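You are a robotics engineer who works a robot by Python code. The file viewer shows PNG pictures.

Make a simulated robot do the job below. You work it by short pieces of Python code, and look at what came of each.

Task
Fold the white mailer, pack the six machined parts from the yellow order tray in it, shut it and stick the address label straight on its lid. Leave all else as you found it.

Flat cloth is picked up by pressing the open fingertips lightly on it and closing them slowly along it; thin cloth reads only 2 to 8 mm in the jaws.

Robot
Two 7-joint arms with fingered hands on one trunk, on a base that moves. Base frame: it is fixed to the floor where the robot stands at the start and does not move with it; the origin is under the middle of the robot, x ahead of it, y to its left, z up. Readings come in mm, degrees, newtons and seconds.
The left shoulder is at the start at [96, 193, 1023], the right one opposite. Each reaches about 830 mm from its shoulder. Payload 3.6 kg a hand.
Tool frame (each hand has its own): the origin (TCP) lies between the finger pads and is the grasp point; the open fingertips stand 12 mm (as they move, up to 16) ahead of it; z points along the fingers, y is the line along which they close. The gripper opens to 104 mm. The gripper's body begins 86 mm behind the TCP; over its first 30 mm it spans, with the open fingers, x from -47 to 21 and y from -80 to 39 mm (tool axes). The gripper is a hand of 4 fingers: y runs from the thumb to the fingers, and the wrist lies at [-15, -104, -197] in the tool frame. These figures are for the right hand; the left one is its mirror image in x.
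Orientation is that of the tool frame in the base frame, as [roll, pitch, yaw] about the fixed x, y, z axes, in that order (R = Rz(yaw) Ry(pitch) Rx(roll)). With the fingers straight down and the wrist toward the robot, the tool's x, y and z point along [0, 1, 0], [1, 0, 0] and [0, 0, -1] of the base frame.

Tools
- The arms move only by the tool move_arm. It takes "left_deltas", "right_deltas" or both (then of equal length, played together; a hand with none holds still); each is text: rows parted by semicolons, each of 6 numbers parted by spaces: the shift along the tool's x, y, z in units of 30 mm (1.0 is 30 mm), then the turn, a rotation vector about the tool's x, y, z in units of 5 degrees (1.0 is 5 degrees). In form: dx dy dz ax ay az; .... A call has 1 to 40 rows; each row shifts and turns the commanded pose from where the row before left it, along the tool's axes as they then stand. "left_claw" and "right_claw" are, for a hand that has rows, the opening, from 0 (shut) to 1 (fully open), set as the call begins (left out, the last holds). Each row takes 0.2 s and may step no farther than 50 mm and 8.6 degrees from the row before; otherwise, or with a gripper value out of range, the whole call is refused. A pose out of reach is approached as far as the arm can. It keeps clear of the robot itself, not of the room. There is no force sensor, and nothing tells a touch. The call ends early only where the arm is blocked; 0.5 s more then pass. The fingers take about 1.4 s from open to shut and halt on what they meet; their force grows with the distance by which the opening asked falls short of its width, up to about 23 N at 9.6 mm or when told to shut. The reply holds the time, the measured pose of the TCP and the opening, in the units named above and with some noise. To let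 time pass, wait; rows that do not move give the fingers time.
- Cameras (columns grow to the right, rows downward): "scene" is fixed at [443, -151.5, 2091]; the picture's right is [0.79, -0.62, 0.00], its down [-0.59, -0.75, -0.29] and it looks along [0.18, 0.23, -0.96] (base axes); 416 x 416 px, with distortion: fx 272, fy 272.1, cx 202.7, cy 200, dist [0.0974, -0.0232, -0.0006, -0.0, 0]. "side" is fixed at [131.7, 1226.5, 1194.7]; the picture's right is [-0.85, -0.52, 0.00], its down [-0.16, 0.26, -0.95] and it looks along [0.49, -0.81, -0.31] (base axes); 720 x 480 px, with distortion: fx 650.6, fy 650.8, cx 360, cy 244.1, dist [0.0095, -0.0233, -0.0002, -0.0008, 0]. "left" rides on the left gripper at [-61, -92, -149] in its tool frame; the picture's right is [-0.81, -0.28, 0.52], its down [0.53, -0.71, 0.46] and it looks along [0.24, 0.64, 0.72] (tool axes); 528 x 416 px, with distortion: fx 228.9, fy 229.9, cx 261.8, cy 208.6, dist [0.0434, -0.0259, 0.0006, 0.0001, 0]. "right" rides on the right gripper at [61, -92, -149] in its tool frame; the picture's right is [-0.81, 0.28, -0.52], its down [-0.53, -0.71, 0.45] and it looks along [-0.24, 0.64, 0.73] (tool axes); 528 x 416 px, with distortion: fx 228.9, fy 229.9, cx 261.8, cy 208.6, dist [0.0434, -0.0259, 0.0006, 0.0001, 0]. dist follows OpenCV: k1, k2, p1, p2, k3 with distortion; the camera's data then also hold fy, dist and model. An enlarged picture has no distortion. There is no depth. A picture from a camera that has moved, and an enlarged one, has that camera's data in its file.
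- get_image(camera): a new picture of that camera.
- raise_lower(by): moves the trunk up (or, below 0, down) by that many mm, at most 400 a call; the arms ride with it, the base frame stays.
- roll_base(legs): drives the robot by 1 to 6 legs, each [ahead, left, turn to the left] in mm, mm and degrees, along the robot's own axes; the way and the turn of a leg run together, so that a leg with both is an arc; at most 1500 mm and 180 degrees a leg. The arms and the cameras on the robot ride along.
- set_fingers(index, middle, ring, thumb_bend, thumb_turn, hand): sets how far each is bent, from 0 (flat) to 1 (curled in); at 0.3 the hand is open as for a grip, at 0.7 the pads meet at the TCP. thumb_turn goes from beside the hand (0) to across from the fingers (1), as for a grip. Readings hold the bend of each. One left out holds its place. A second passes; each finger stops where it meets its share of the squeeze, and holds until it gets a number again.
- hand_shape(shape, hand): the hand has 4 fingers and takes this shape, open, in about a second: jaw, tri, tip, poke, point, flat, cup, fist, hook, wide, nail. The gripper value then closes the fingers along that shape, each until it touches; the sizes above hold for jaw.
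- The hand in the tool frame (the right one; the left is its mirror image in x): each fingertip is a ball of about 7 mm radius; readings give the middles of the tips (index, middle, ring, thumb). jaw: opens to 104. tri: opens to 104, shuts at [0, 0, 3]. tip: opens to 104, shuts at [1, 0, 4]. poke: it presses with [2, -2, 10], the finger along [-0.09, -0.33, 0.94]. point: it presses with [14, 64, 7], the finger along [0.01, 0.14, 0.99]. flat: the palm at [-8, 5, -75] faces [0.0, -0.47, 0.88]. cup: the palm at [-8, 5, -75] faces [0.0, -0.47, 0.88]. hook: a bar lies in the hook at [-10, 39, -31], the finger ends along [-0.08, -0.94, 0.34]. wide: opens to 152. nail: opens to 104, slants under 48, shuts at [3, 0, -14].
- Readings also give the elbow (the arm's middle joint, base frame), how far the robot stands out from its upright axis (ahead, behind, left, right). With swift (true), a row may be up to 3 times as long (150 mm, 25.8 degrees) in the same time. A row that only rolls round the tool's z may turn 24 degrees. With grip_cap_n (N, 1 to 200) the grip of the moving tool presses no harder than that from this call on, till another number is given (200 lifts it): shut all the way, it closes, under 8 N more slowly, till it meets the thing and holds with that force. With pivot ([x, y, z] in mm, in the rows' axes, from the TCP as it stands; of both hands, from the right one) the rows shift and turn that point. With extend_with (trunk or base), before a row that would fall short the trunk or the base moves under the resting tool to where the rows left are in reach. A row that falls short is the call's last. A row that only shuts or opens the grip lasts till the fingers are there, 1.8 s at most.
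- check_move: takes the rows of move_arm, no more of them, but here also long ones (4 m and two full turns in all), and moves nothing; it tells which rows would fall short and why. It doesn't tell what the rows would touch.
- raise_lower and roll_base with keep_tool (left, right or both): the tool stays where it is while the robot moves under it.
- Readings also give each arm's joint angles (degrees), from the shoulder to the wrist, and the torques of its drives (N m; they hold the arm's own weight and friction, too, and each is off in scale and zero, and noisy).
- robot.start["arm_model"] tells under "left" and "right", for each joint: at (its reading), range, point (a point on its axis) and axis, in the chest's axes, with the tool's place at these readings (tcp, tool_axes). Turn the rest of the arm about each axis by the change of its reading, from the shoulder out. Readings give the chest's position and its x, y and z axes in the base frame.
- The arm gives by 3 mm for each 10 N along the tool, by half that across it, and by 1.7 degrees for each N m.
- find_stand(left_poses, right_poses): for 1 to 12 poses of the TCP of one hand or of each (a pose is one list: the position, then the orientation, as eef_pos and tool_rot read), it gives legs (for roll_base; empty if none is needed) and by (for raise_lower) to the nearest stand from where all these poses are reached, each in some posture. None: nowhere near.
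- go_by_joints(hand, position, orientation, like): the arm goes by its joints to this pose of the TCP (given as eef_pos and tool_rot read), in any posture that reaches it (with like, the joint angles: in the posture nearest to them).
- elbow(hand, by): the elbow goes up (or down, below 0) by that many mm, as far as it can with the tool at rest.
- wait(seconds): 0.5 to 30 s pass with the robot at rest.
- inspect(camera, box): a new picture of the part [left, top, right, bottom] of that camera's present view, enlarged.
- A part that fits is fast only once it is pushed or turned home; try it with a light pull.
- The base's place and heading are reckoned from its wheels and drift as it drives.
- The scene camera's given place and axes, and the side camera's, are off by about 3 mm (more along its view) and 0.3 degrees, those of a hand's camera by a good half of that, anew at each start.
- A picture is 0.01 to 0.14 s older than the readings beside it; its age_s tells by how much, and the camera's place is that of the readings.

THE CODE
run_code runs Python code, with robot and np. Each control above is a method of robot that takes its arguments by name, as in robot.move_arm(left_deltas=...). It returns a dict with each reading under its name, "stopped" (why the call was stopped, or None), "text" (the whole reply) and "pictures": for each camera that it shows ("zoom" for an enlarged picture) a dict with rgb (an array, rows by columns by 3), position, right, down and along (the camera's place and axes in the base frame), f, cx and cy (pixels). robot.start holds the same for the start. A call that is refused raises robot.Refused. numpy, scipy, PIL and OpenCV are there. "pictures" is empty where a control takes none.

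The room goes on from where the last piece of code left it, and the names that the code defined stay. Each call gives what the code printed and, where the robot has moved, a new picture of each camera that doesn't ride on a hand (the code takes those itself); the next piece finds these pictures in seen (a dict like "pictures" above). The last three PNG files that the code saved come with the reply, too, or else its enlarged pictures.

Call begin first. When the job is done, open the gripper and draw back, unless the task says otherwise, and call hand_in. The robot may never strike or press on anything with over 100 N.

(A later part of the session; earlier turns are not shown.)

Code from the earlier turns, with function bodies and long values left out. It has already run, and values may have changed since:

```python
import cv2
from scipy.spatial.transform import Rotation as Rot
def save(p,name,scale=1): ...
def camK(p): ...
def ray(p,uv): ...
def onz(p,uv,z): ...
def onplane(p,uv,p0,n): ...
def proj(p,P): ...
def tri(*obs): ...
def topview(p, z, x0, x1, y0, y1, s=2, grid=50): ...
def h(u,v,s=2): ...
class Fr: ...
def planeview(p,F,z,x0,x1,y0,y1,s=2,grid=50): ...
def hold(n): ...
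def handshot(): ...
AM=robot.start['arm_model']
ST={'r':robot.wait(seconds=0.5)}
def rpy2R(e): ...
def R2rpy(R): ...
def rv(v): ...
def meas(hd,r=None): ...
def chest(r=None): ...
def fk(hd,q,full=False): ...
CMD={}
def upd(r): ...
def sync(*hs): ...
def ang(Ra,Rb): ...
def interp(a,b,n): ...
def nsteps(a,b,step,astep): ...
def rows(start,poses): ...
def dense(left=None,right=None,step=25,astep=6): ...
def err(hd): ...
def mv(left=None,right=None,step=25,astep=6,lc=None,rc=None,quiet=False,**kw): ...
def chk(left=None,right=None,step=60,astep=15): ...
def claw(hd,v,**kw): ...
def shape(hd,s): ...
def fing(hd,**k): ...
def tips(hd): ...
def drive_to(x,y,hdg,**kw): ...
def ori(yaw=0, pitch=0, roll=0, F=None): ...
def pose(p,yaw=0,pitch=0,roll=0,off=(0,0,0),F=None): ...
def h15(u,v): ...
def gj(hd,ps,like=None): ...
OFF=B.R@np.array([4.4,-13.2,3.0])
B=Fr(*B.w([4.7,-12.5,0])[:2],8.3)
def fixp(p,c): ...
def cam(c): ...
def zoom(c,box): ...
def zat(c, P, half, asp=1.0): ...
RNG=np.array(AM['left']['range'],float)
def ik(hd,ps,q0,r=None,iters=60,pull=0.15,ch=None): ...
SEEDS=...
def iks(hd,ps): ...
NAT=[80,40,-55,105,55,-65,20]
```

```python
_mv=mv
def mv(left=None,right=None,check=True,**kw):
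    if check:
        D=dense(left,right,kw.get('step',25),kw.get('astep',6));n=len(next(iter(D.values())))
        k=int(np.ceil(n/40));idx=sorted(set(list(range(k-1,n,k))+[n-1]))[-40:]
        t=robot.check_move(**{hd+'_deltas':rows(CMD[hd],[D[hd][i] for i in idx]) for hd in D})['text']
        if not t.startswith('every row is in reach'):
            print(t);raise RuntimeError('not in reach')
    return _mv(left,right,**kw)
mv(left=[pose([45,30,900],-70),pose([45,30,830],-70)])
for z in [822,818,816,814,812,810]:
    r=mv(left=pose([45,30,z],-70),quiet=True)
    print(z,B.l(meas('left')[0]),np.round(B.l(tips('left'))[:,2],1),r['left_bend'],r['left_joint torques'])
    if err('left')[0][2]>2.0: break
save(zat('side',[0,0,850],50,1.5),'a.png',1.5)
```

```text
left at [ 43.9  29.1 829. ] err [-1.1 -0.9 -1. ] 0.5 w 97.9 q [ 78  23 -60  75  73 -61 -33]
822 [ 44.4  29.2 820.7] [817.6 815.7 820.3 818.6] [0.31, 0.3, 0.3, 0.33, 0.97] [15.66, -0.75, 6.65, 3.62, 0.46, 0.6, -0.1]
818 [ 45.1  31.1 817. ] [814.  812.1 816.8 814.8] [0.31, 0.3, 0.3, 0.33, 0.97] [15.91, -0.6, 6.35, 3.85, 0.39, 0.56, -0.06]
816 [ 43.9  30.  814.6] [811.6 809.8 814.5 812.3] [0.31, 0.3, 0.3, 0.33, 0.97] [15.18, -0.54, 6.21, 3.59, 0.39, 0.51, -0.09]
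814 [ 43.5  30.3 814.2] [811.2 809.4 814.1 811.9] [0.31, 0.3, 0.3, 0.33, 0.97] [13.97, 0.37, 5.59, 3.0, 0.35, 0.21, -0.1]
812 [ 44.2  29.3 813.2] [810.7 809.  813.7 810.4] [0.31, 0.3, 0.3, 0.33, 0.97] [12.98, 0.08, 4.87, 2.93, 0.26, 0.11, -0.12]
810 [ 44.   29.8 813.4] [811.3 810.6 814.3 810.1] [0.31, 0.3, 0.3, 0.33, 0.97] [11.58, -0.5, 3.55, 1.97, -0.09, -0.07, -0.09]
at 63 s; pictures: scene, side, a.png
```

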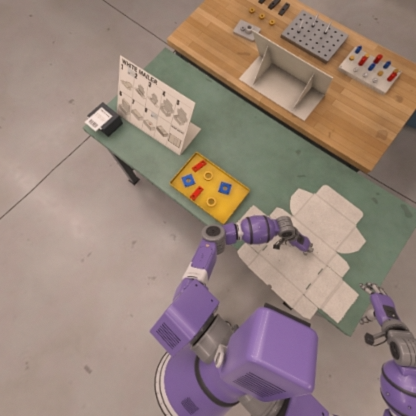

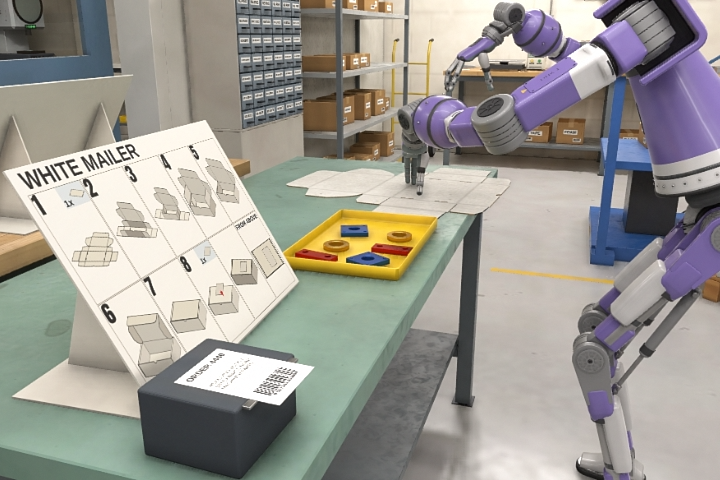

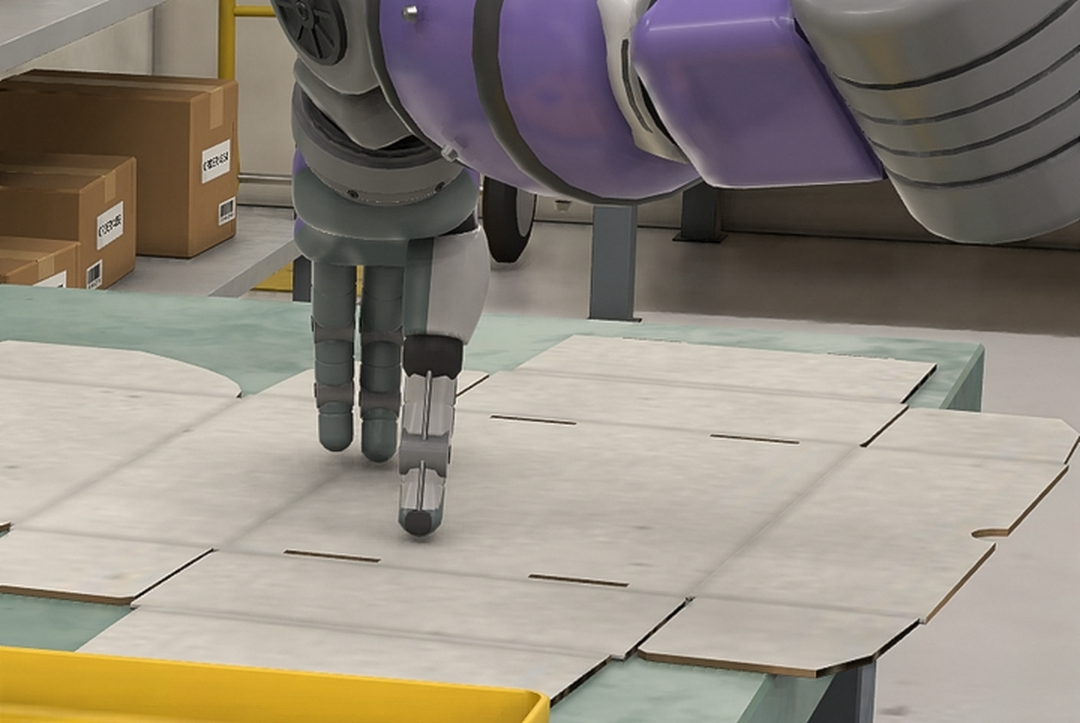

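```python
shape('right','point');fing('right',index=0.0);r=upd(robot.wait(seconds=1));print(r['right_fingertips'],r['right_bend'])
TIP0=np.array(r['right_fingertips'][0])
for ps in [pose([-145,-50,785],30,25,off=TIP0),pose([-90,-50,865],30,0,off=TIP0),pose([-40,-50,850],30,-10,off=TIP0)]:
    iks('right',ps);print()
mv(right=[pose([-150,-180,950],30,10,off=TIP0),pose([-230,-90,860],30,25,off=TIP0)])
save(zat('side',[-230,-100,860],50,1.5),'a.png',1.5)
```

```text
[0.02, 1.0, 1.0, 1.0, 0.86] [[10.7, 93.2, -19.6], [-8.8, -6.9, -56.4], [-25.6, -9.1, -62.1], [18.5, 33.2, -25.3]]
[[11.9, 98.2, -26.7], [-8.8, -6.9, -56.4], [-25.6, -9.1, -62.1], [18.5, 33.2, -25.3]] [0.0, 1.0, 1.0, 1.0, 0.86]
   [-11  32 -19 119   6 -12   8] margin 25 elbow [-585. -337.  962.]
   [ -9  36 -23 119 -14 -12  31] margin 25 elbow [-571. -354.  967.]
   [ -5  42 -29 119 -35 -15  56] margin 25 elbow [-551. -375.  975.]

   [ 42  60 -52 141  24 -66  42] margin 3 elbow [-379. -435. 1031.]
   [-54 130  34 141   7 -52  98] margin 3 elbow [-234. -406. 1209.]
   [  60   64  -72  141 -158   62 -127] margin 3 elbow [-348. -446. 1069.]

   [ 67  55 -65 129  42 -72  40] margin 15 elbow [-305. -416. 1052.]
   [  87   57  -89  129 -137   64 -130] margin 15 elbow [-277. -424. 1105.]
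   [-50 136  40 129  37 -43  80] margin 11 elbow [-213. -380. 1235.]

right hand would fall short: row 8, 9, 10, 11, 12, 13, 14, 15, 16, 17, 18 (row 8: joint 4 at its end (1 is at the shoulder); short by 22.0 mm and 1.0 degrees; another posture of the arm reaches the last pose; with extend_with the robot looks for a place from which the rows are in reach)
right fingertips at the last pose, as now bent (base frame): [[626.0, -449.0, 860.0], [554.0, -532.0, 844.0], [560.0, -548.0, 847.0], [575.0, -480.0, 833.0]]
Traceback (most recent call last):
  File "code19", line 6, in <module>
    mv(right=[pose([-150,-180,950],30,10,off=TIP0),pose([-230,-90,860],30,25,off=TIP0)])
    ~~^^^^^^^^^^^^^^^^^^^^^^^^^^^^^^^^^^^^^^^^^^^^^^^^^^^^^^^^^^^^^^^^^^^^^^^^^^^^^^^^^^
  File "code18", line 9, in mv
    print(t);raise RuntimeError('not in reach')
             ^^^^^^^^^^^^^^^^^^^^^^^^^^^^^^^^^^
RuntimeError: not in reach
at 70 s; pictures: scene, side
```

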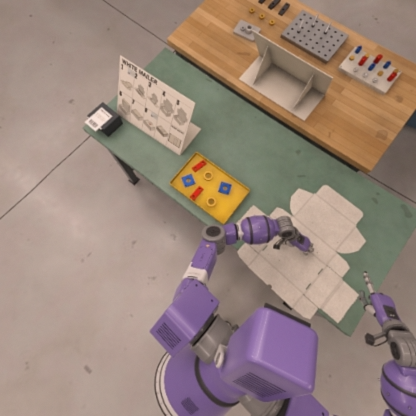

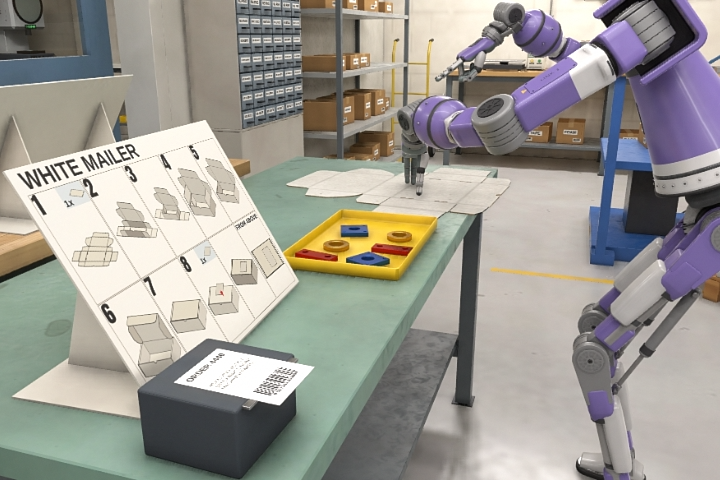

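```python
ZB=801.5
def arc_front(th,rad=62,v=-40,yaw=40,pit=None):
    t=np.radians(th);p=np.array([-84-rad*np.cos(t)-8.5*np.sin(t),v,ZB+rad*np.sin(t)-8.5*np.cos(t)])
    if pit is None: pit=np.interp(th,[0,60,130],[28,22,0])
    return pose(p,yaw,pit,off=TIP0)
appr=[pose([-60,-250,960],40,15,off=TIP0),pose([-150,-200,880],40,28,off=TIP0),pose([-200,-90,840],40,28,off=TIP0),pose([-200,-90,780],40,28,off=TIP0),pose([-150,-45,780],40,28,off=TIP0)]
print(chk(right=appr+[arc_front(t) for t in range(0,131,10)],step=100))
```

```text
every row is in reach
right fingertips at the last pose, as now bent (base frame): [[796.0, -374.0, 854.0], [742.0, -466.0, 885.0], [752.0, -479.0, 890.0], [747.0, -418.0, 854.0]]
at 72 s; pictures: scene, side
```

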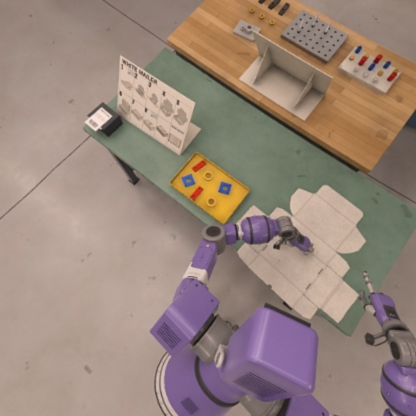

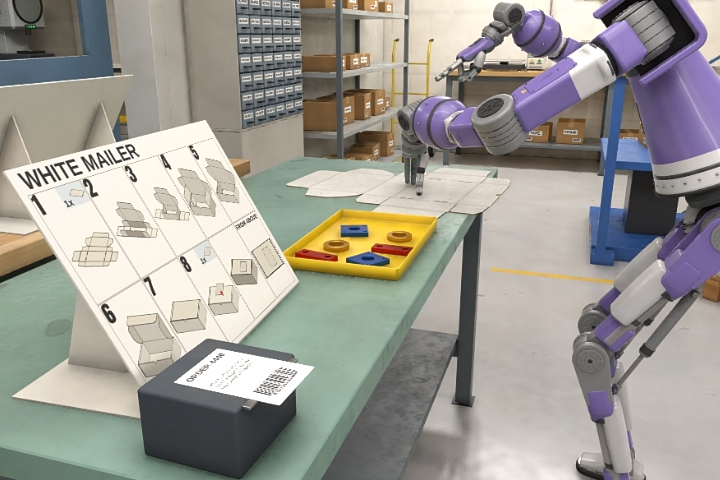

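```python
mv(right=appr[:4])
mv(right=appr[4],step=15)
z1=zat('side',[-130,-40,820],45,1.5)
mv(right=[arc_front(t) for t in range(0,46,5)],step=10)
z2=zat('side',[-130,-40,820],45,1.5)
save(np.hstack([z1['rgb'],z2['rgb']]),'a.png');save(np.hstack([cam('left')['rgb'],cam('right')['rgb']]),'b.png',1.4)
```

```text
right at [-250.5 -145.   710.6] err [-1.3  1.8  0.3] 0.3 w 50.6 q [-19  12  10 113  91 -41 -92]
right at [-200.4 -101.   710. ] err [-1.3  0.8 -0.3] 0.3 w 50.6 q [-10  13   0 112  77 -34 -78]
right at [-189.7  -97.9  775.3] err [-2.6  2.3 -0.4] 0.2 w 42.6 q [-10  14   2 128  54 -44 -50]
at 89 s; pictures: scene, side, a.png, b.png
```

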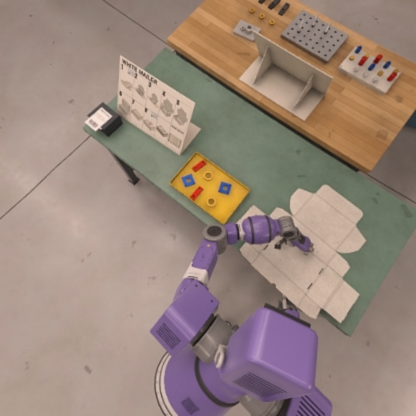

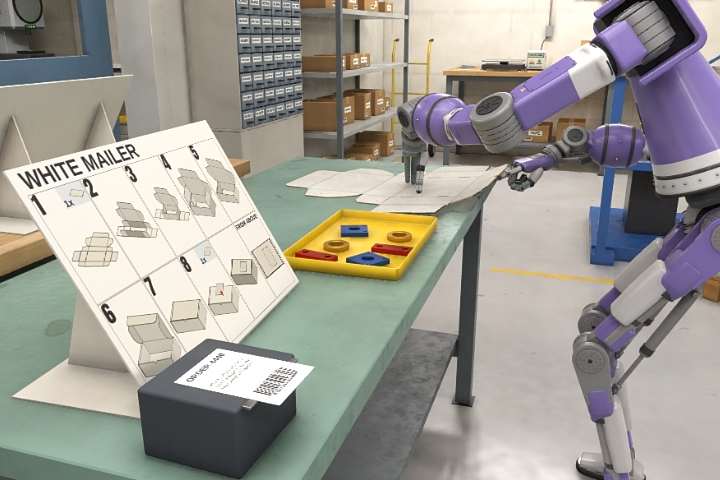

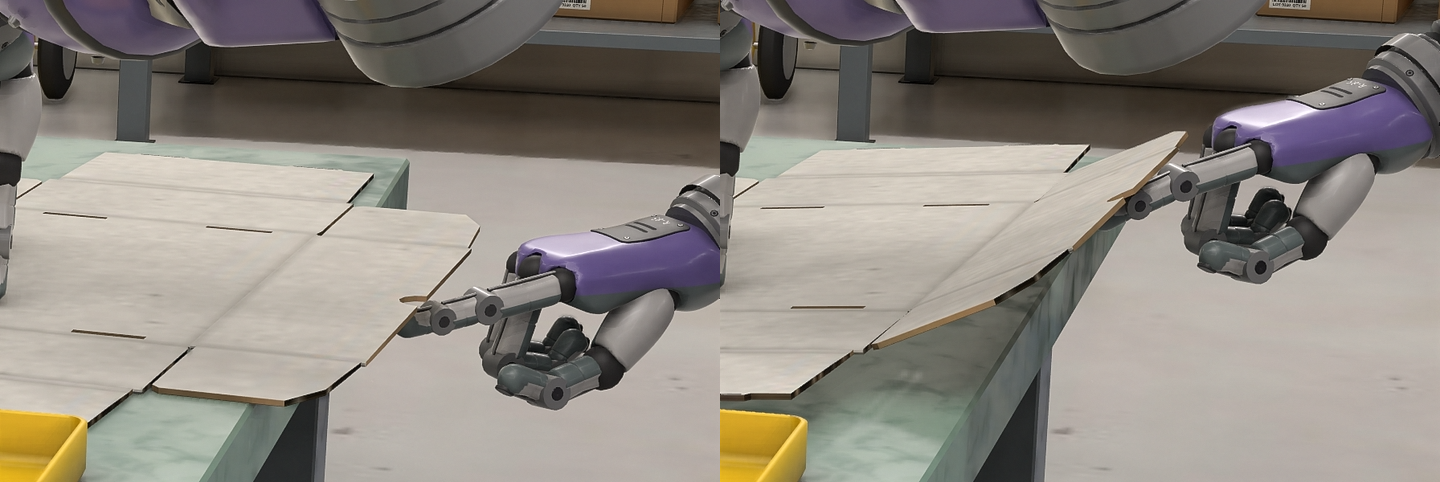

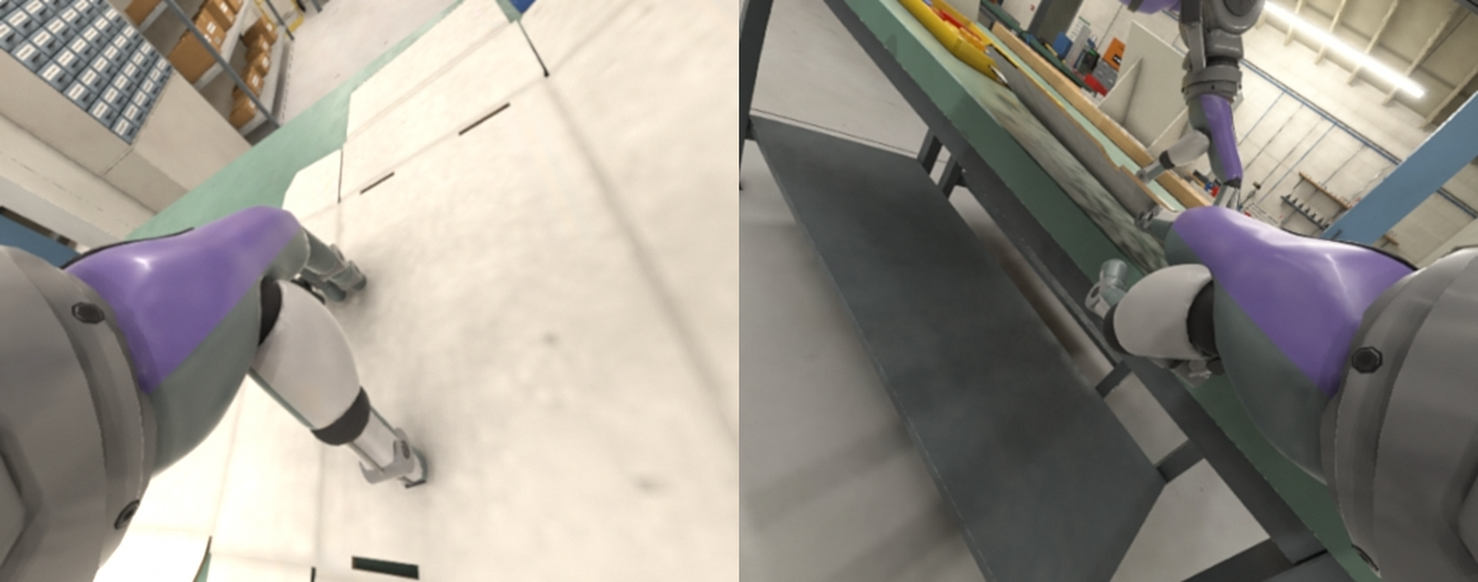

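```python
r=ST['r'];print(r['right_bend'],r['right_fingertips'],r['right_joint torques'],B.l(tips('right')));print(err('left'),B.l(tips('left')),r['left_joint torques'])
mv(right=[arc_front(t) for t in range(40,-11,-10)],step=10)
r=ST['r'];print(r['right_bend'],r['right_fingertips'],r['right_joint torques'])
z1=zat('side',[-100,0,820],45,1.5);save(z1,'a.png',1.5)
```

```text
[0.07, 1.0, 1.0, 1.0, 0.86] [[11.2, 88.5, -16.6], [-8.8, -6.9, -56.4], [-25.6, -9.1, -62.1], [18.5, 33.2, -25.3]] [0.88, 1.12, 1.85, 7.93, 0.76, 1.47, 0.3] [[-140.   -41.4  826.1]
 [-206.3 -123.2  824.2]
 [-198.8 -138.8  828.5]
 [-186.1  -70.6  811.8]]
(array([ 0.8, -0.6,  6.7]), np.float64(0.3162277298936484)) [[ 59.6 -26.3 813.3]
 [ 77.  -21.5 812.7]
 [ 92.  -17.1 816.3]
 [ 25.8  84.8 816.1]] [8.8, 0.73, 1.85, 1.2, 0.0, -0.68, -0.12]
right at [-194.6  -96.4  714.5] err [-1.9  0.4  1.8] 0.2 w 48.8 q [ -9  18  -4 113  76 -29 -73]
[0.0, 1.0, 1.0, 1.0, 0.86] [[11.4, 95.2, -25.4], [-8.8, -6.9, -56.4], [-25.6, -9.1, -62.1], [18.5, 33.2, -25.3]] [-1.02, 2.58, 1.24, 6.59, 0.51, 0.44, 0.05]
at 94 s; pictures: scene, side, a.png
```

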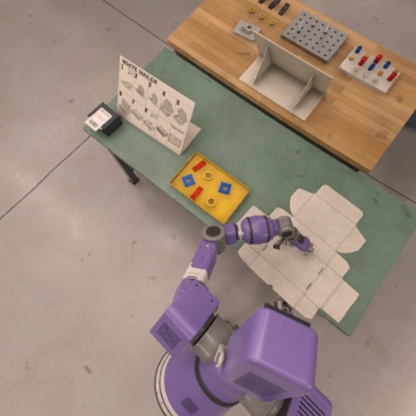

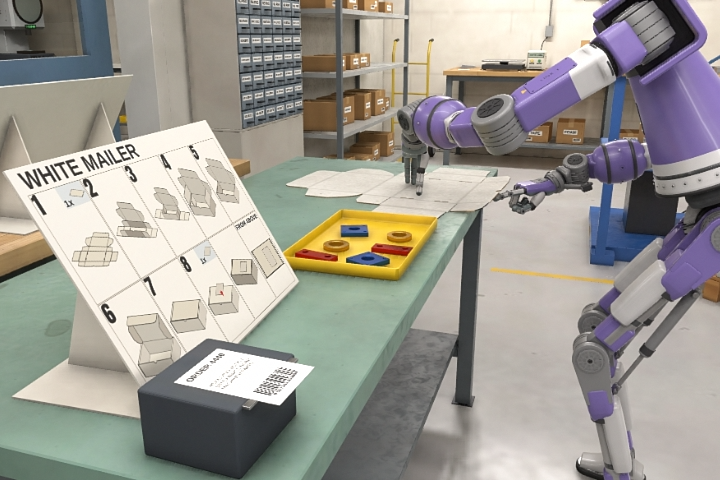

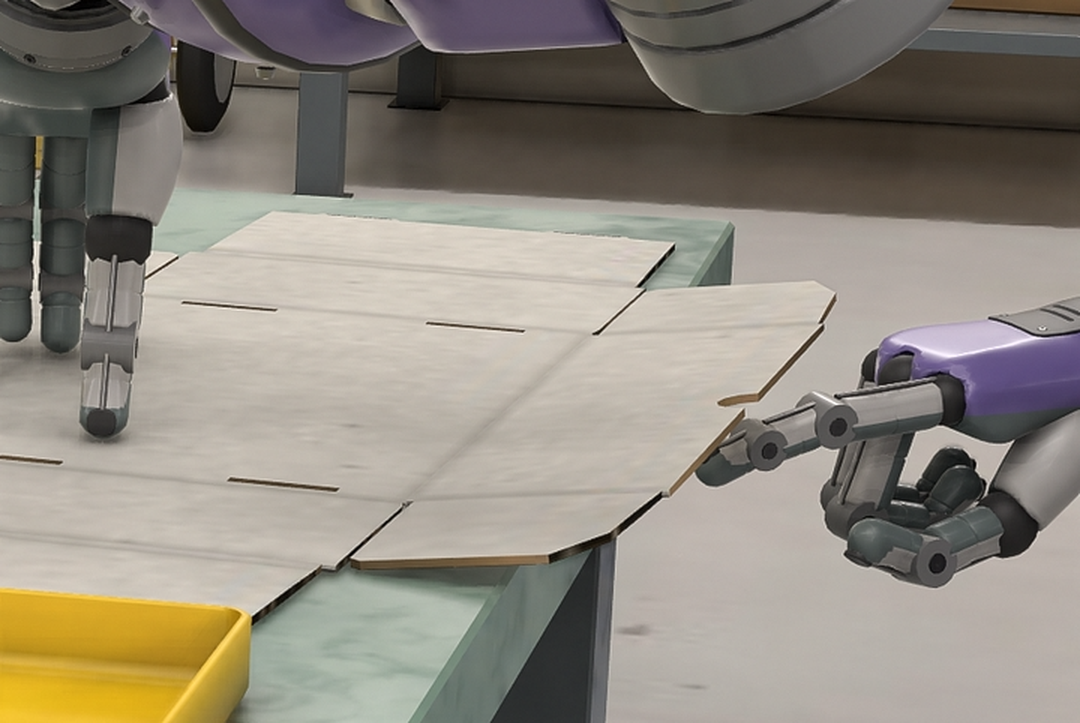

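```python
mv(left=[pose([45,30,830],-70),pose([-25,35,830],-85),pose([-25,35,816],-85),pose([-25,35,808],-85)],step=15)
print(B.l(tips('left')))
def st(hd):
    r=ST['r'];print(hd,'tips',np.round(B.l(tips(hd))).astype(int).tolist(),'bend',r[hd+'_bend'],'tq',r[hd+'_joint torques'][3:],'err',err(hd)[0]@B.R)
mv(right=[arc_front(t) for t in range(0,61,5)],step=10);st('right');st('left')
z1=zat('side',[-100,0,840],45,1.5)
mv(right=[arc_front(t) for t in range(65,101,5)],step=10);st('right');st('left')
z2=zat('side',[-100,0,840],45,1.5)
save(np.hstack([z1['rgb'],z2['rgb']]),'a.png')
```

```text
left at [-25.7  34.1 811.9] err [-0.7 -0.9  3.9] 1.1 w 100.0 q [ 72  29 -60  87  78 -64 -44]
[[-26.2 -24.3 811.1]
 [-10.5 -23.2 810.3]
 [  7.3 -22.5 813. ]
 [-31.   92.2 809. ]]
right at [-178.1  -99.3  788.1] err [-1.3  1.9 -1.3] 0.2 w 46.5 q [ -7  15   1 130  50 -48 -43]
right tips [[-125, -39, 843], [-193, -124, 838], [-186, -139, 842], [-174, -72, 824]] bend [0.02, 1.0, 1.0, 1.0, 0.86] tq [8.83, 1.05, 1.81, 0.28] err [-1.3  1.9 -1.3]
left tips [[-24, -26, 813], [-5, -28, 811], [9, -24, 815], [-30, 88, 810]] bend [0.31, 0.29, 0.3, 0.38, 0.97] tq [1.67, -0.18, -0.99, -0.1] err [ 1.5 -2.5  5.6]
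right at [-145.6 -107.6  824.6] err [-0.8  1.   3. ] 0.8 w 48.5 q [  9  15  -1 134  37 -74 -26]
right tips [[-85, -40, 865], [-153, -125, 879], [-144, -140, 884], [-136, -75, 855]] bend [0.0, 1.0, 1.0, 1.0, 0.86] tq [5.95, -0.5, 1.34, 0.23] err [-0.8  1.   3. ]
left tips [[-25, -26, 813], [-8, -26, 811], [9, -25, 815], [-30, 87, 810]] bend [0.31, 0.3, 0.3, 0.37, 0.97] tq [1.05, -0.53, -1.53, -0.08] err [ 0.7 -3.2  5.8]
at 104 s; pictures: scene, side, a.png
```

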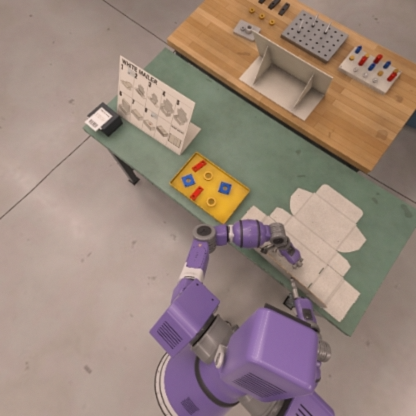

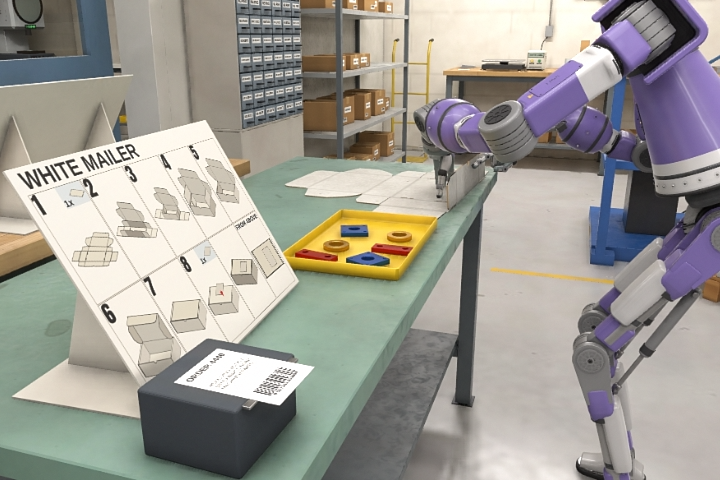

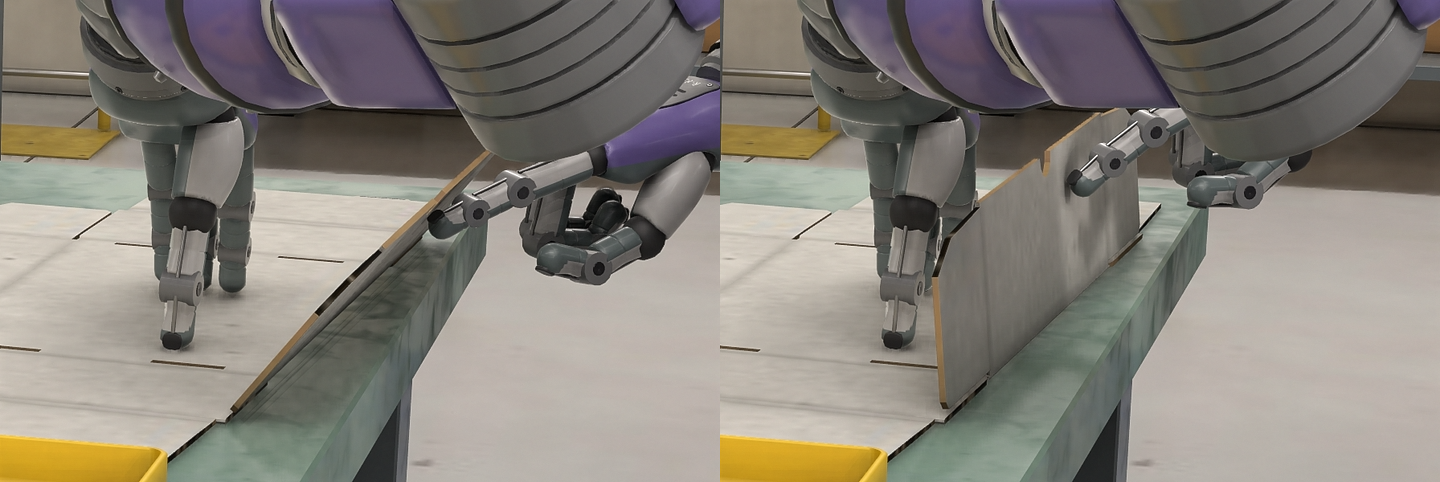

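```python
ANG=dict(F=0,K=0,FL=0,FR=0,KL=0,KR=0,SL=0,SR=0,PL=0,PR=0,IL=0,IR=0,LID=0,DL=0,DR=0,T=0)
def mir(P): return [(u,-v) for u,v in P]
PAN={'base':(None,None,None,[(-84,-127.5),(-84,127.5),(84,127.5),(84,-127.5)])}
PAN['F']=('base',(-84,0),(0,1),[(-84,-126),(-165,-126),(-165,-10),(-155,-5),(-155,5),(-165,10),(-165,126),(-84,126)])
PAN['K']=('base',(84,0),(0,-1),[(84,-125),(166,-125),(166,125),(84,125)])
fe=[(-87,126),(-163,126),(-159,180),(-147,204.5),(-90,204.5),(-87,201)];ke=[(-u,v) for u,v in fe]
PAN['FL']=('F',(0,126),(1,0),fe);PAN['FR']=('F',(0,-126),(-1,0),mir(fe))
PAN['KL']=('K',(0,125),(1,0),ke);PAN['KR']=('K',(0,-125),(-1,0),mir(ke))
so=[(-85.5,127.5),(-85.5,209),(85.5,209),(85.5,127.5)];sp=[(-82,209),(-82,216),(82,216),(82,209)]
si=[(-81.5,216),(-78.5,295),(-60,295),(-59,298),(-30,298),(-29,295),(29,295),(30,298),(59,298),(60,295),(78.5,295),(81.5,216)]
PAN['SL']=('base',(0,127.5),(1,0),so);PAN['PL']=('SL',(0,209),(1,0),sp);PAN['IL']=('PL',(0,216),(1,0),si)
PAN['SR']=('base',(0,-127.5),(-1,0),mir(so));PAN['PR']=('SR',(0,-209),(-1,0),mir(sp));PAN['IR']=('PR',(0,-216),(-1,0),mir(si))
PAN['LID']=('K',(166,0),(0,-1),[(166,-117.5),(330,-117.5),(330,117.5),(166,117.5)])
df=[(168,117),(170,132),(180,148),(200,166),(238,189),(298,189),(323,117)]
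PAN['DL']=('LID',(0,117),(1,0),df);PAN['DR']=('LID',(0,-117),(-1,0),mir(df))
PAN['T']=('LID',(330,0),(0,-1),[(330,-112.5),(385,-112.5),(399,-106),(405,-92),(405,92),(399,106),(385,112.5),(330,112.5)])
def pT(n,A):
    par,p0,ax,_=PAN[n]
    if par is None: return np.eye(3),np.array([0,0,ZB])
    Rp,tp=pT(par,A);Ri=rv(np.array([ax[0],ax[1],0.])*A[n]);p=np.array([p0[0],p0[1],0.])
    return Rp@Ri,Rp@(p-Ri@p)+tp
def ppt(n,uv,w=0,A=None,**kw):
    A=dict(A or ANG);A.update(kw);Rr,t=pT(n,A);return Rr@np.array([uv[0],uv[1],w],float)+t
def wire(p,A=None,F=None,scale=1,only=None,**kw):
    A=dict(A or ANG);A.update(kw);F=F or B
    im=np.ascontiguousarray(cv2.resize(p['rgb'],None,fx=scale,fy=scale,interpolation=cv2.INTER_CUBIC))
    for n in (only or PAN):
        Rr,t=pT(n,A);P=np.array([Rr@np.array([u,v,0.])+t for u,v in PAN[n][3]])
        P=np.concatenate([np.linspace(P[i],P[(i+1)%len(P)],8) for i in range(len(P))])
        uv=(proj(p,F.w(P))+.5)*scale-.5
        for i in range(len(uv)-1):
            if uv[i].min()>-3000 and uv[i+1].min()>-3000 and max(uv[i].max(),uv[i+1].max())<8000:
                cv2.line(im,tuple((uv[i]*16).astype(int).tolist()),tuple((uv[i+1]*16).astype(int).tolist()),(255,0,0),1,cv2.LINE_AA,4)
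    return im
def fitang(n,uv,p,px,lo=-20,hi=190,w=0,**kw):
    ts=np.arange(lo,hi,0.25);d=[np.linalg.norm(proj(p,B.w(ppt(n,uv,w,**{**kw,n:t})))[0]-np.array(px)) for t in ts];i=int(np.argmin(d));return float(ts[i]),round(float(d[i]),1)
z2=zat('side',[-100,0,840],45,1.5)
mv(right=[arc_front(t) for t in range(90,54,-10)],step=10)
z1=zat('side',[-100,0,840],45,1.5)
save(np.hstack([wire(z2,F=B,only=['base','F','FL','FR','SL'],A={**ANG,'F':95}),wire(z1,only=['base','F','FL','FR','SL'],A={**ANG,'F':72})]),'a.png')
```

```text
right at [-176.9 -100.4  789.1] err [-0.1  0.8 -0.3] 0.3 w 49.2 q [ -6  15   2 130  50 -49 -44]
at 110 s; pictures: scene, side, a.png
```

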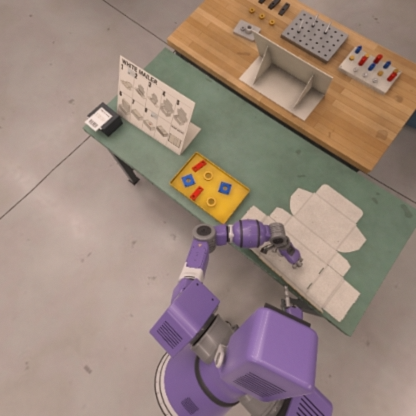

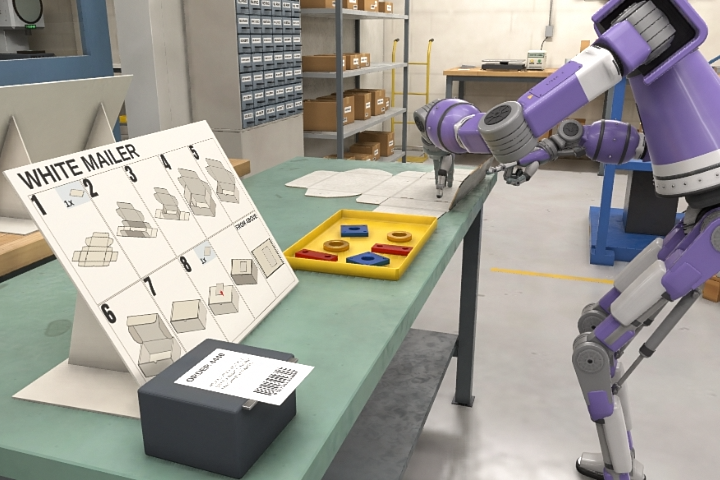

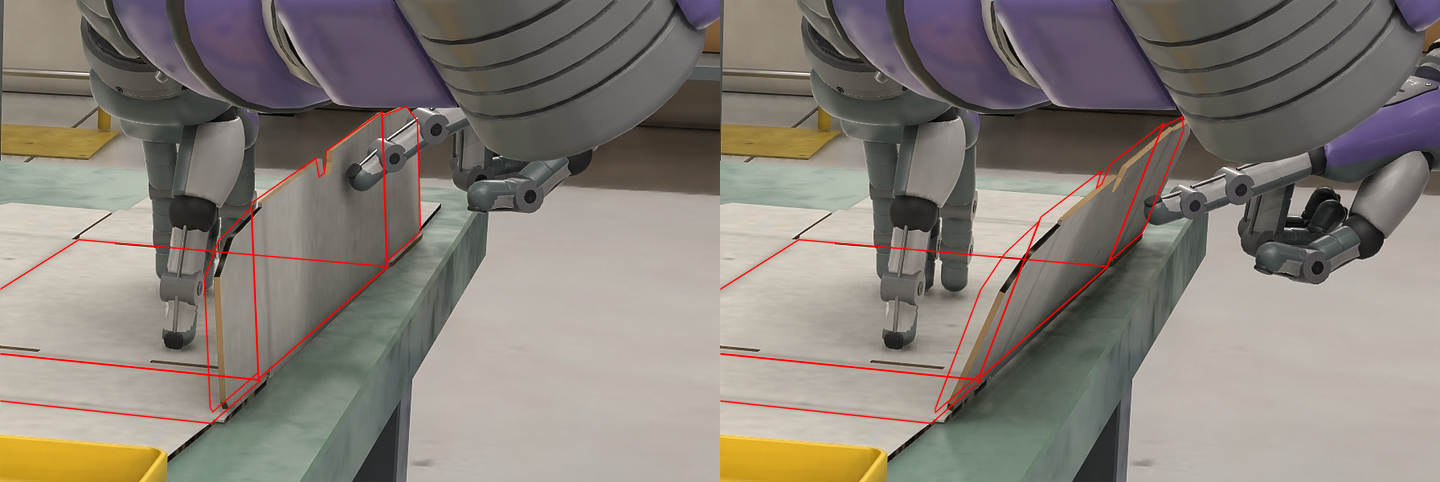

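```python
mv(left=[pose([-25,35,830],-85),pose([25,35,830],-85),pose([25,35,816],-85),pose([25,35,809],-85)],step=15)
mv(right=[arc_front(t) for t in range(65,121,5)],step=10);st('right');st('left')
z2=zat('side',[-80,0,840],45,1.5)
mv(right=[arc_front(t) for t in range(110,64,-10)],step=10)
z1=zat('side',[-80,0,840],45,1.5)
ON=['base','F','FL','FR','SL']
save(np.hstack([wire(z2,only=ON,A={**ANG,'F':115}),wire(z1,only=ON,A={**ANG,'F':85})]),'a.png')
```

```text
left at [ 24.   34.5 813.2] err [-1.  -0.5  4.2] 0.9 w 95.5 q [ 78  22 -59  71  82 -65 -53]
right at [-126.4 -111.5  827.6] err [ 0.3 -0.3  0.2] 0.6 w 52.8 q [ 18  16  -4 131  34 -83 -21]
right tips [[-61, -38, 863], [-129, -125, 883], [-120, -139, 889], [-114, -77, 855]] bend [0.0, 1.0, 1.0, 1.0, 0.86] tq [5.07, -0.52, 0.85, 0.24] err [ 0.3 -0.3  0.2]
left tips [[26, -24, 812], [44, -26, 811], [59, -23, 814], [20, 92, 812]] bend [0.31, 0.29, 0.3, 0.35, 0.97] tq [1.9, -0.2, -0.94, -0.07] err [ 1.5 -1.   3.9]
right at [-170.7 -101.7  799.8] err [-0.6  1.6 -0. ] 0.2 w 48.9 q [ -3  15   1 132  45 -55 -37]
at 123 s; pictures: scene, side, a.png
```

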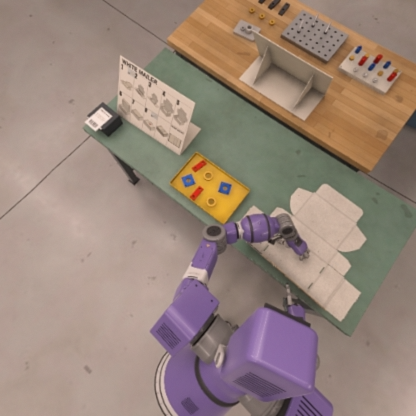

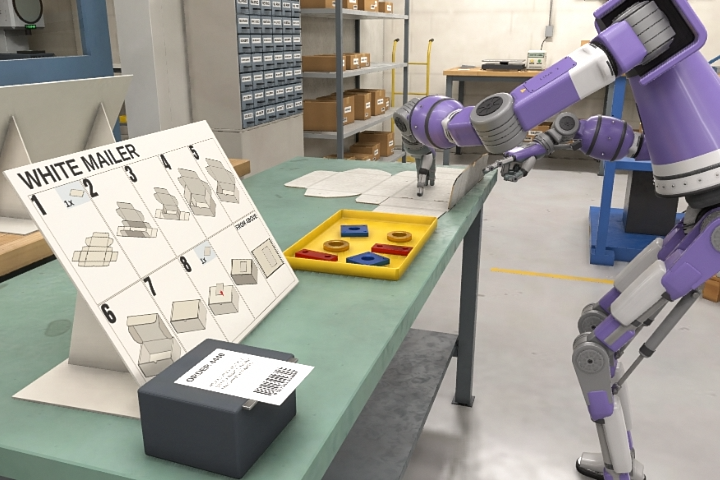

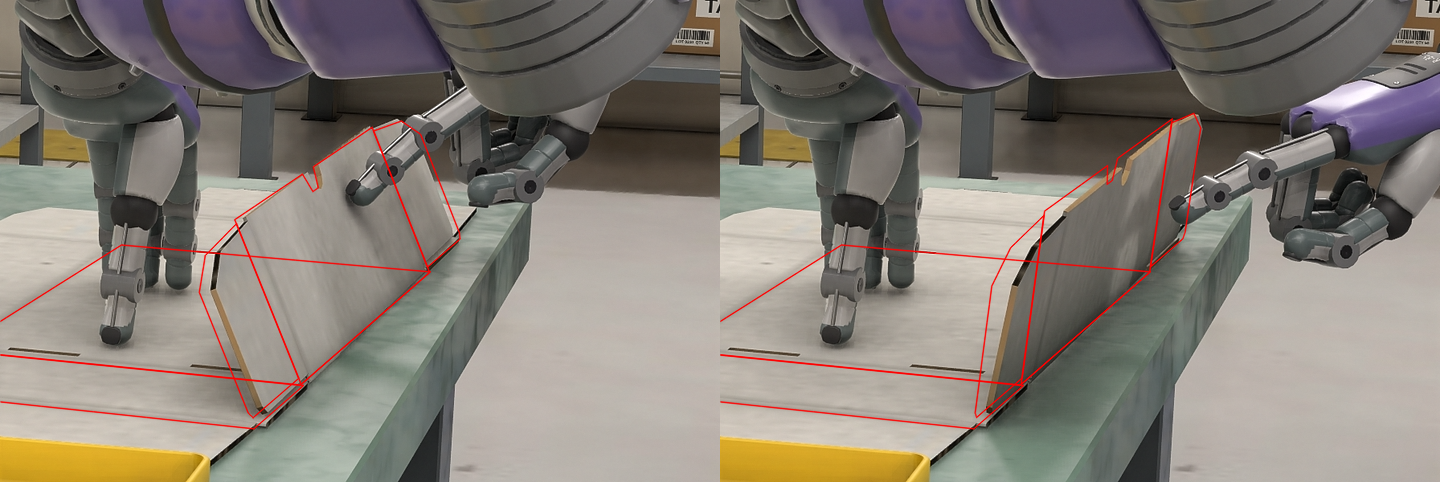

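```python
mv(right=[arc_front(t) for t in list(range(75,126,5))+[129]],step=10);st('right')
z2=zat('side',[-80,0,840],45,1.5)
mv(right=[arc_front(t) for t in range(120,64,-10)],step=10)
z1=zat('side',[-80,0,840],45,1.5)
save(np.hstack([wire(z2,only=ON,A={**ANG,'F':124}),wire(z1,only=ON,A={**ANG,'F':88})]),'a.png')
zs=zat('scene',[50,0,800],75);save(wire(zs,scale=2.5,F=B,A={**ANG,'F':88}),'b.png')
```

```text
right at [-118.9 -111.4  828.6] err [0.2 0.7 0.8] 0.7 w 52.1 q [ 22  16  -5 129  32 -87 -20]
right tips [[-52, -39, 858], [-119, -123, 885], [-110, -138, 891], [-106, -76, 854]] bend [0.0, 1.0, 1.0, 1.0, 0.86] tq [5.68, -0.1, 1.26, 0.21] err [0.2 0.7 0.8]
right at [-168.8 -102.4  798.8] err [ 1.3  0.9 -1. ] 0.2 w 48.6 q [ -3  14   2 132  45 -55 -38]
at 133 s; pictures: scene, side, a.png, b.png
```

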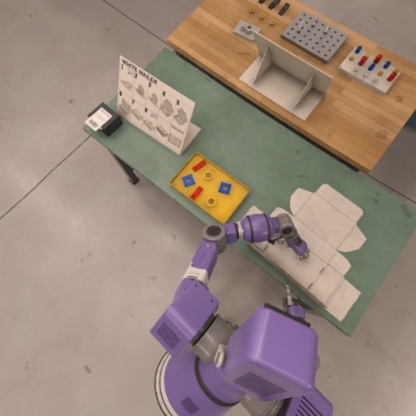

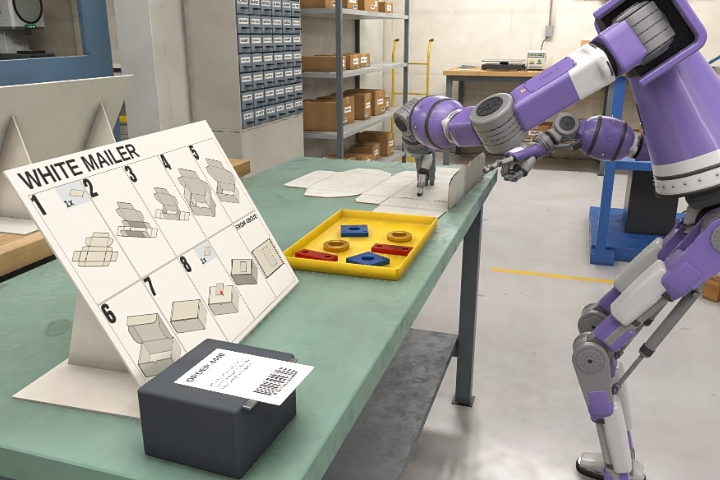

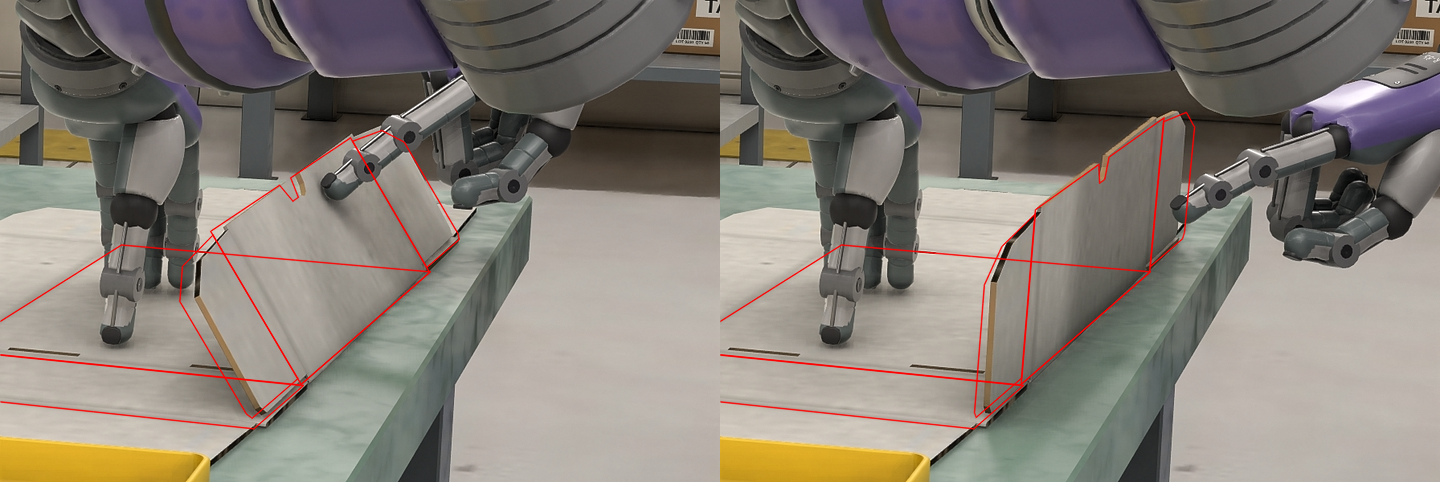

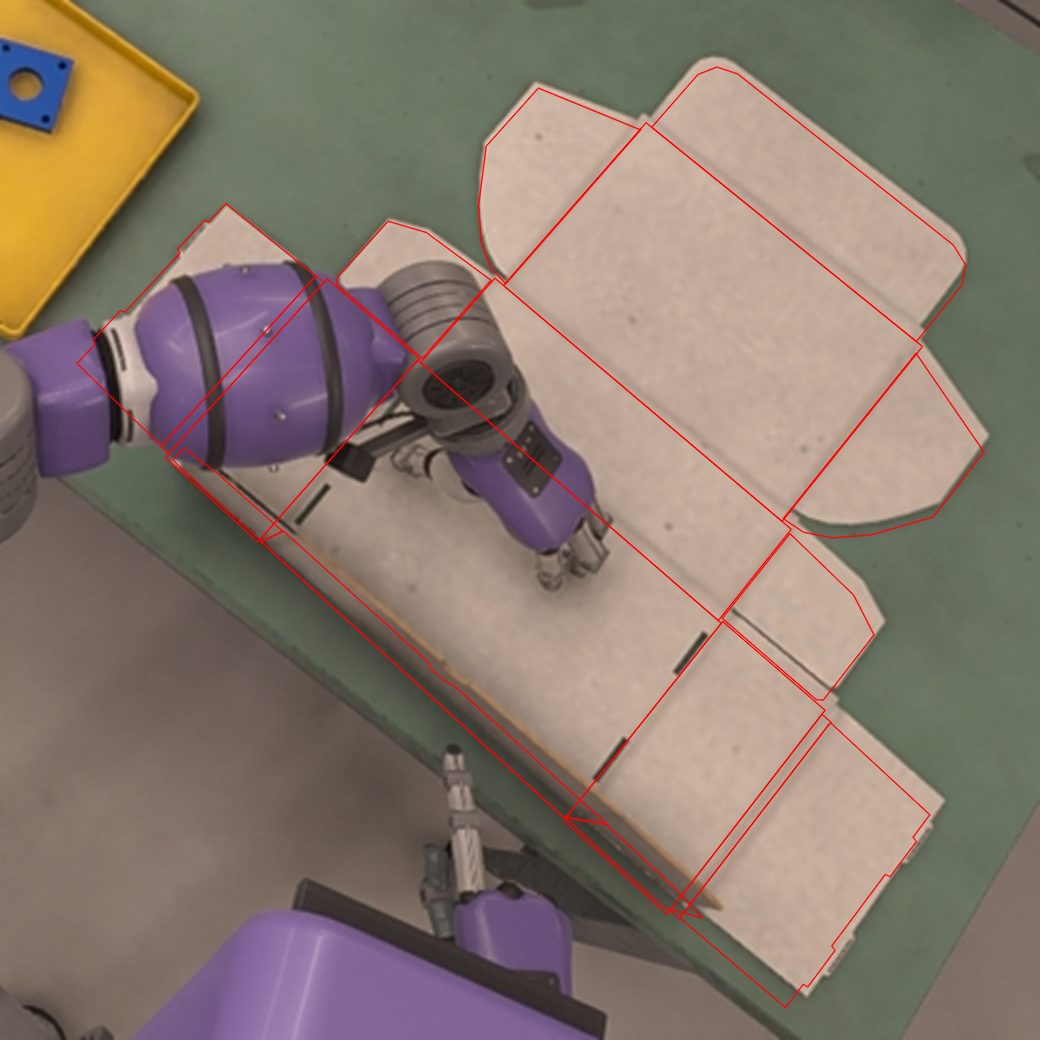

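```python
from scipy.optimize import least_squares
def fitB(obs,free=(),frame=True,apply=True):
    # obs: (picture, scale, panel, uv, w, pixel)
    global B
    def res(x):
        F=Fr(*x[:3]) if frame else B;A=dict(ANG);A.update(dict(zip(free,x[3:])));o=[]
        for p,s,n,uv,w,px in obs:
            Pw=F.w(ppt(n,uv,w,A));c,v=ray(p,h(px[0],px[1],s));d=Pw-c;o+=list(d-v*(d@v))
        return np.array(o)
    s=least_squares(res,[B.o[0],B.o[1],B.yaw]+[ANG[k] for k in free])
    print('shift',B.l([s.x[0],s.x[1],0]),'yaw %.2f'%s.x[2],dict(zip(free,np.round(s.x[3:],1).tolist())),'res',np.linalg.norm(s.fun.reshape(-1,3),axis=1))
    if apply:
        if frame: B=Fr(*s.x[:3])
        ANG.update(dict(zip(free,s.x[3:])))
    return s
ANG['F']=90
fitB([(zs,2.5,'base',(44.5,-121.5),1.5,(690,653)),(zs,2.5,'base',(-44.5,-121.5),1.5,(610,759)),(zs,2.5,'base',(-44.5,121.5),1.5,(313,504)),(zs,2.5,'IR',(78.5,-295),1.5,(944,800)),(zs,2.5,'IL',(78.5,295),1.5,(226,205)),(zs,2.5,'DL',(298,189),1.5,(537,82)),(zs,2.5,'DR',(298,-189),1.5,(988,435))])
mv(right=[pose([-160,-100,900],40,20,off=TIP0),pose([-60,-250,950],50,10,off=TIP0),pose([0,-290,900],80,0)])
shape('right','jaw');shape('right','nail');claw('right',0.45);r=upd(robot.wait(seconds=1));print(r['right_fingertips'],r['right_bend'])
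R=cam('right');save(R,'a.png',1.5)
```

```text
shift [ 6.3 -3.4  0. ] yaw 9.70 {} res [0.2 0.2 0.3 0.3 0.5 0.9 0.7]
right at [   0.4 -289.4  898.9] err [ 0.4  0.6 -1.1] 0.2 w 48.6 q [ 68  44 -22  71  86 -95 -73]
right width 46.7 [0.63, 0.94, 0.96, 0.39, 1.0]
[[1.3, 31.3, -13.9], [-9.7, -3.8, -46.9], [-25.3, -7.0, -56.1], [0.4, -29.8, -15.5]] [0.6, 0.93, 0.95, 0.39, 1.0]
at 147 s; pictures: scene, side, a.png
```

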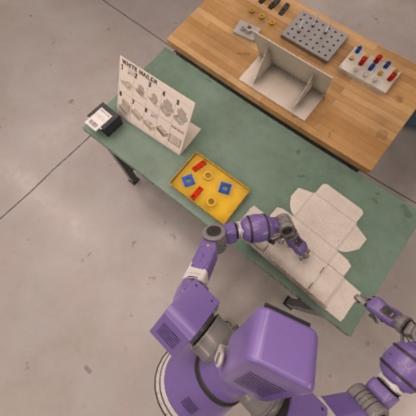

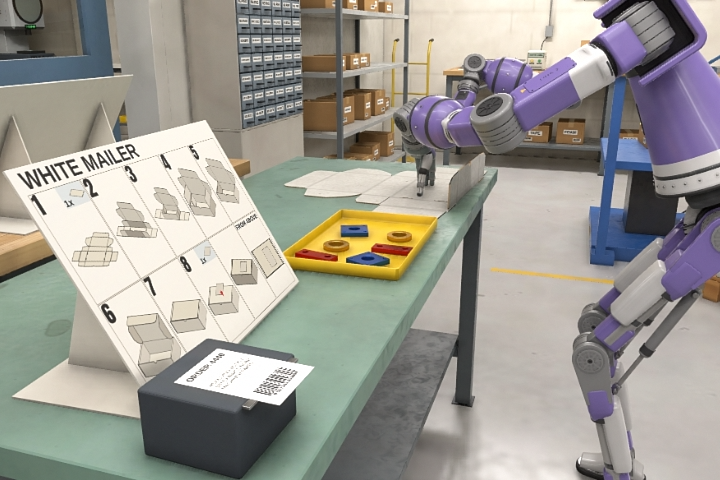

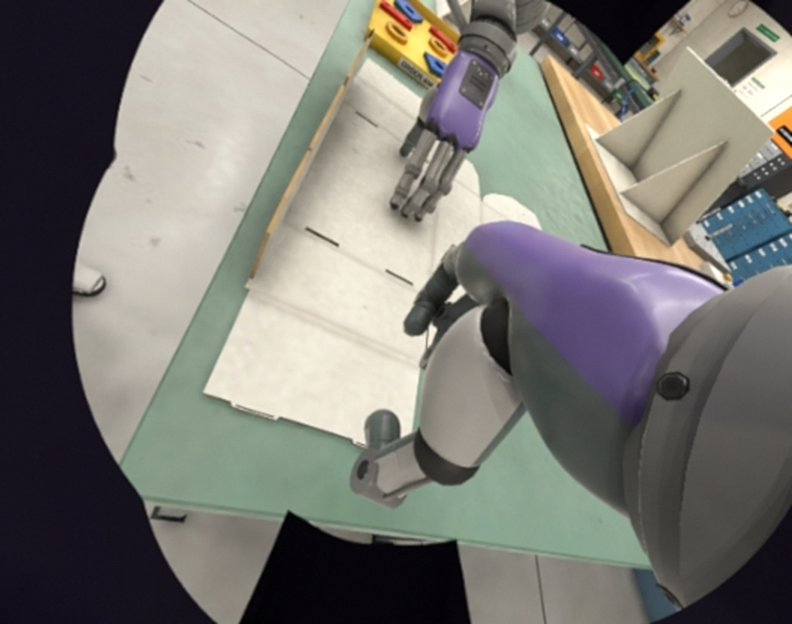

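```python
fing('right',index=0.0)
TH=np.array(ST['r']['right_fingertips'][3]);print(TH)
mv(right=[pose([0,-312,850],70,4,off=TH),pose([0,-312,815],70,4,off=TH)])
for z in [812,810,808,806,804]:
    r=mv(right=pose([0,-312,z],70,4,off=TH),quiet=True)
    print(z,B.l(tips('right'))[3],err('right')[0],r['right_bend'],r['right_joint torques'])
    if B.l(tips('right'))[3][2]-z>2.0: break
R=cam('right');save(R,'a.png',1.5)
u,v=proj(R,tips('right')[3])[0];save(zoom('right',[u-60,v-50,u+60,v+50]),'b.png',1.5)
```

```text
[0.33, 0.93, 0.95, 0.39, 1.0] [[8.5, 60.5, -10.1], [-9.7, -3.8, -46.9], [-25.3, -7.0, -56.1], [0.4, -29.8, -15.5]]
[  0.4 -29.8 -15.5]
right at [  10.9 -283.2  799. ] err [-0.  -0.  -2.6] 0.4 w 112.1 q [ 60  39 -20  62  83 -81 -78]
812 [   0.5 -311.9  809.5] [ 0.4  0.3 -2.3] [0.0, 0.93, 0.95, 0.39, 1.0] [11.93, 6.99, 4.81, 5.06, 0.61, 0.25, 0.05]
810 [   0.6 -310.9  808.2] [ 0.3  1.3 -1.7] [0.0, 0.93, 0.95, 0.39, 1.0] [10.94, 5.71, 3.72, 4.07, 0.41, 0.45, -0.01]
808 [   0.6 -311.1  807.9] [ 0.4  1.1 -0. ] [0.0, 0.93, 0.95, 0.39, 1.0] [9.55, 5.44, 3.0, 3.27, 0.03, 0.46, -0.09]
806 [  -1.4 -311.5  808. ] [0.1 1.  2.1] [0.0, 0.93, 0.95, 0.4, 1.0] [8.48, 5.29, 2.54, 3.49, 0.0, 0.61, -0.06]
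804 [  -1.1 -311.6  807.9] [0.5 0.9 4. ] [0.0, 0.93, 0.95, 0.4, 1.0] [7.7, 3.63, 1.51, 2.37, -0.33, 0.91, -0.23]
at 160 s; pictures: scene, side, a.png, b.png
```

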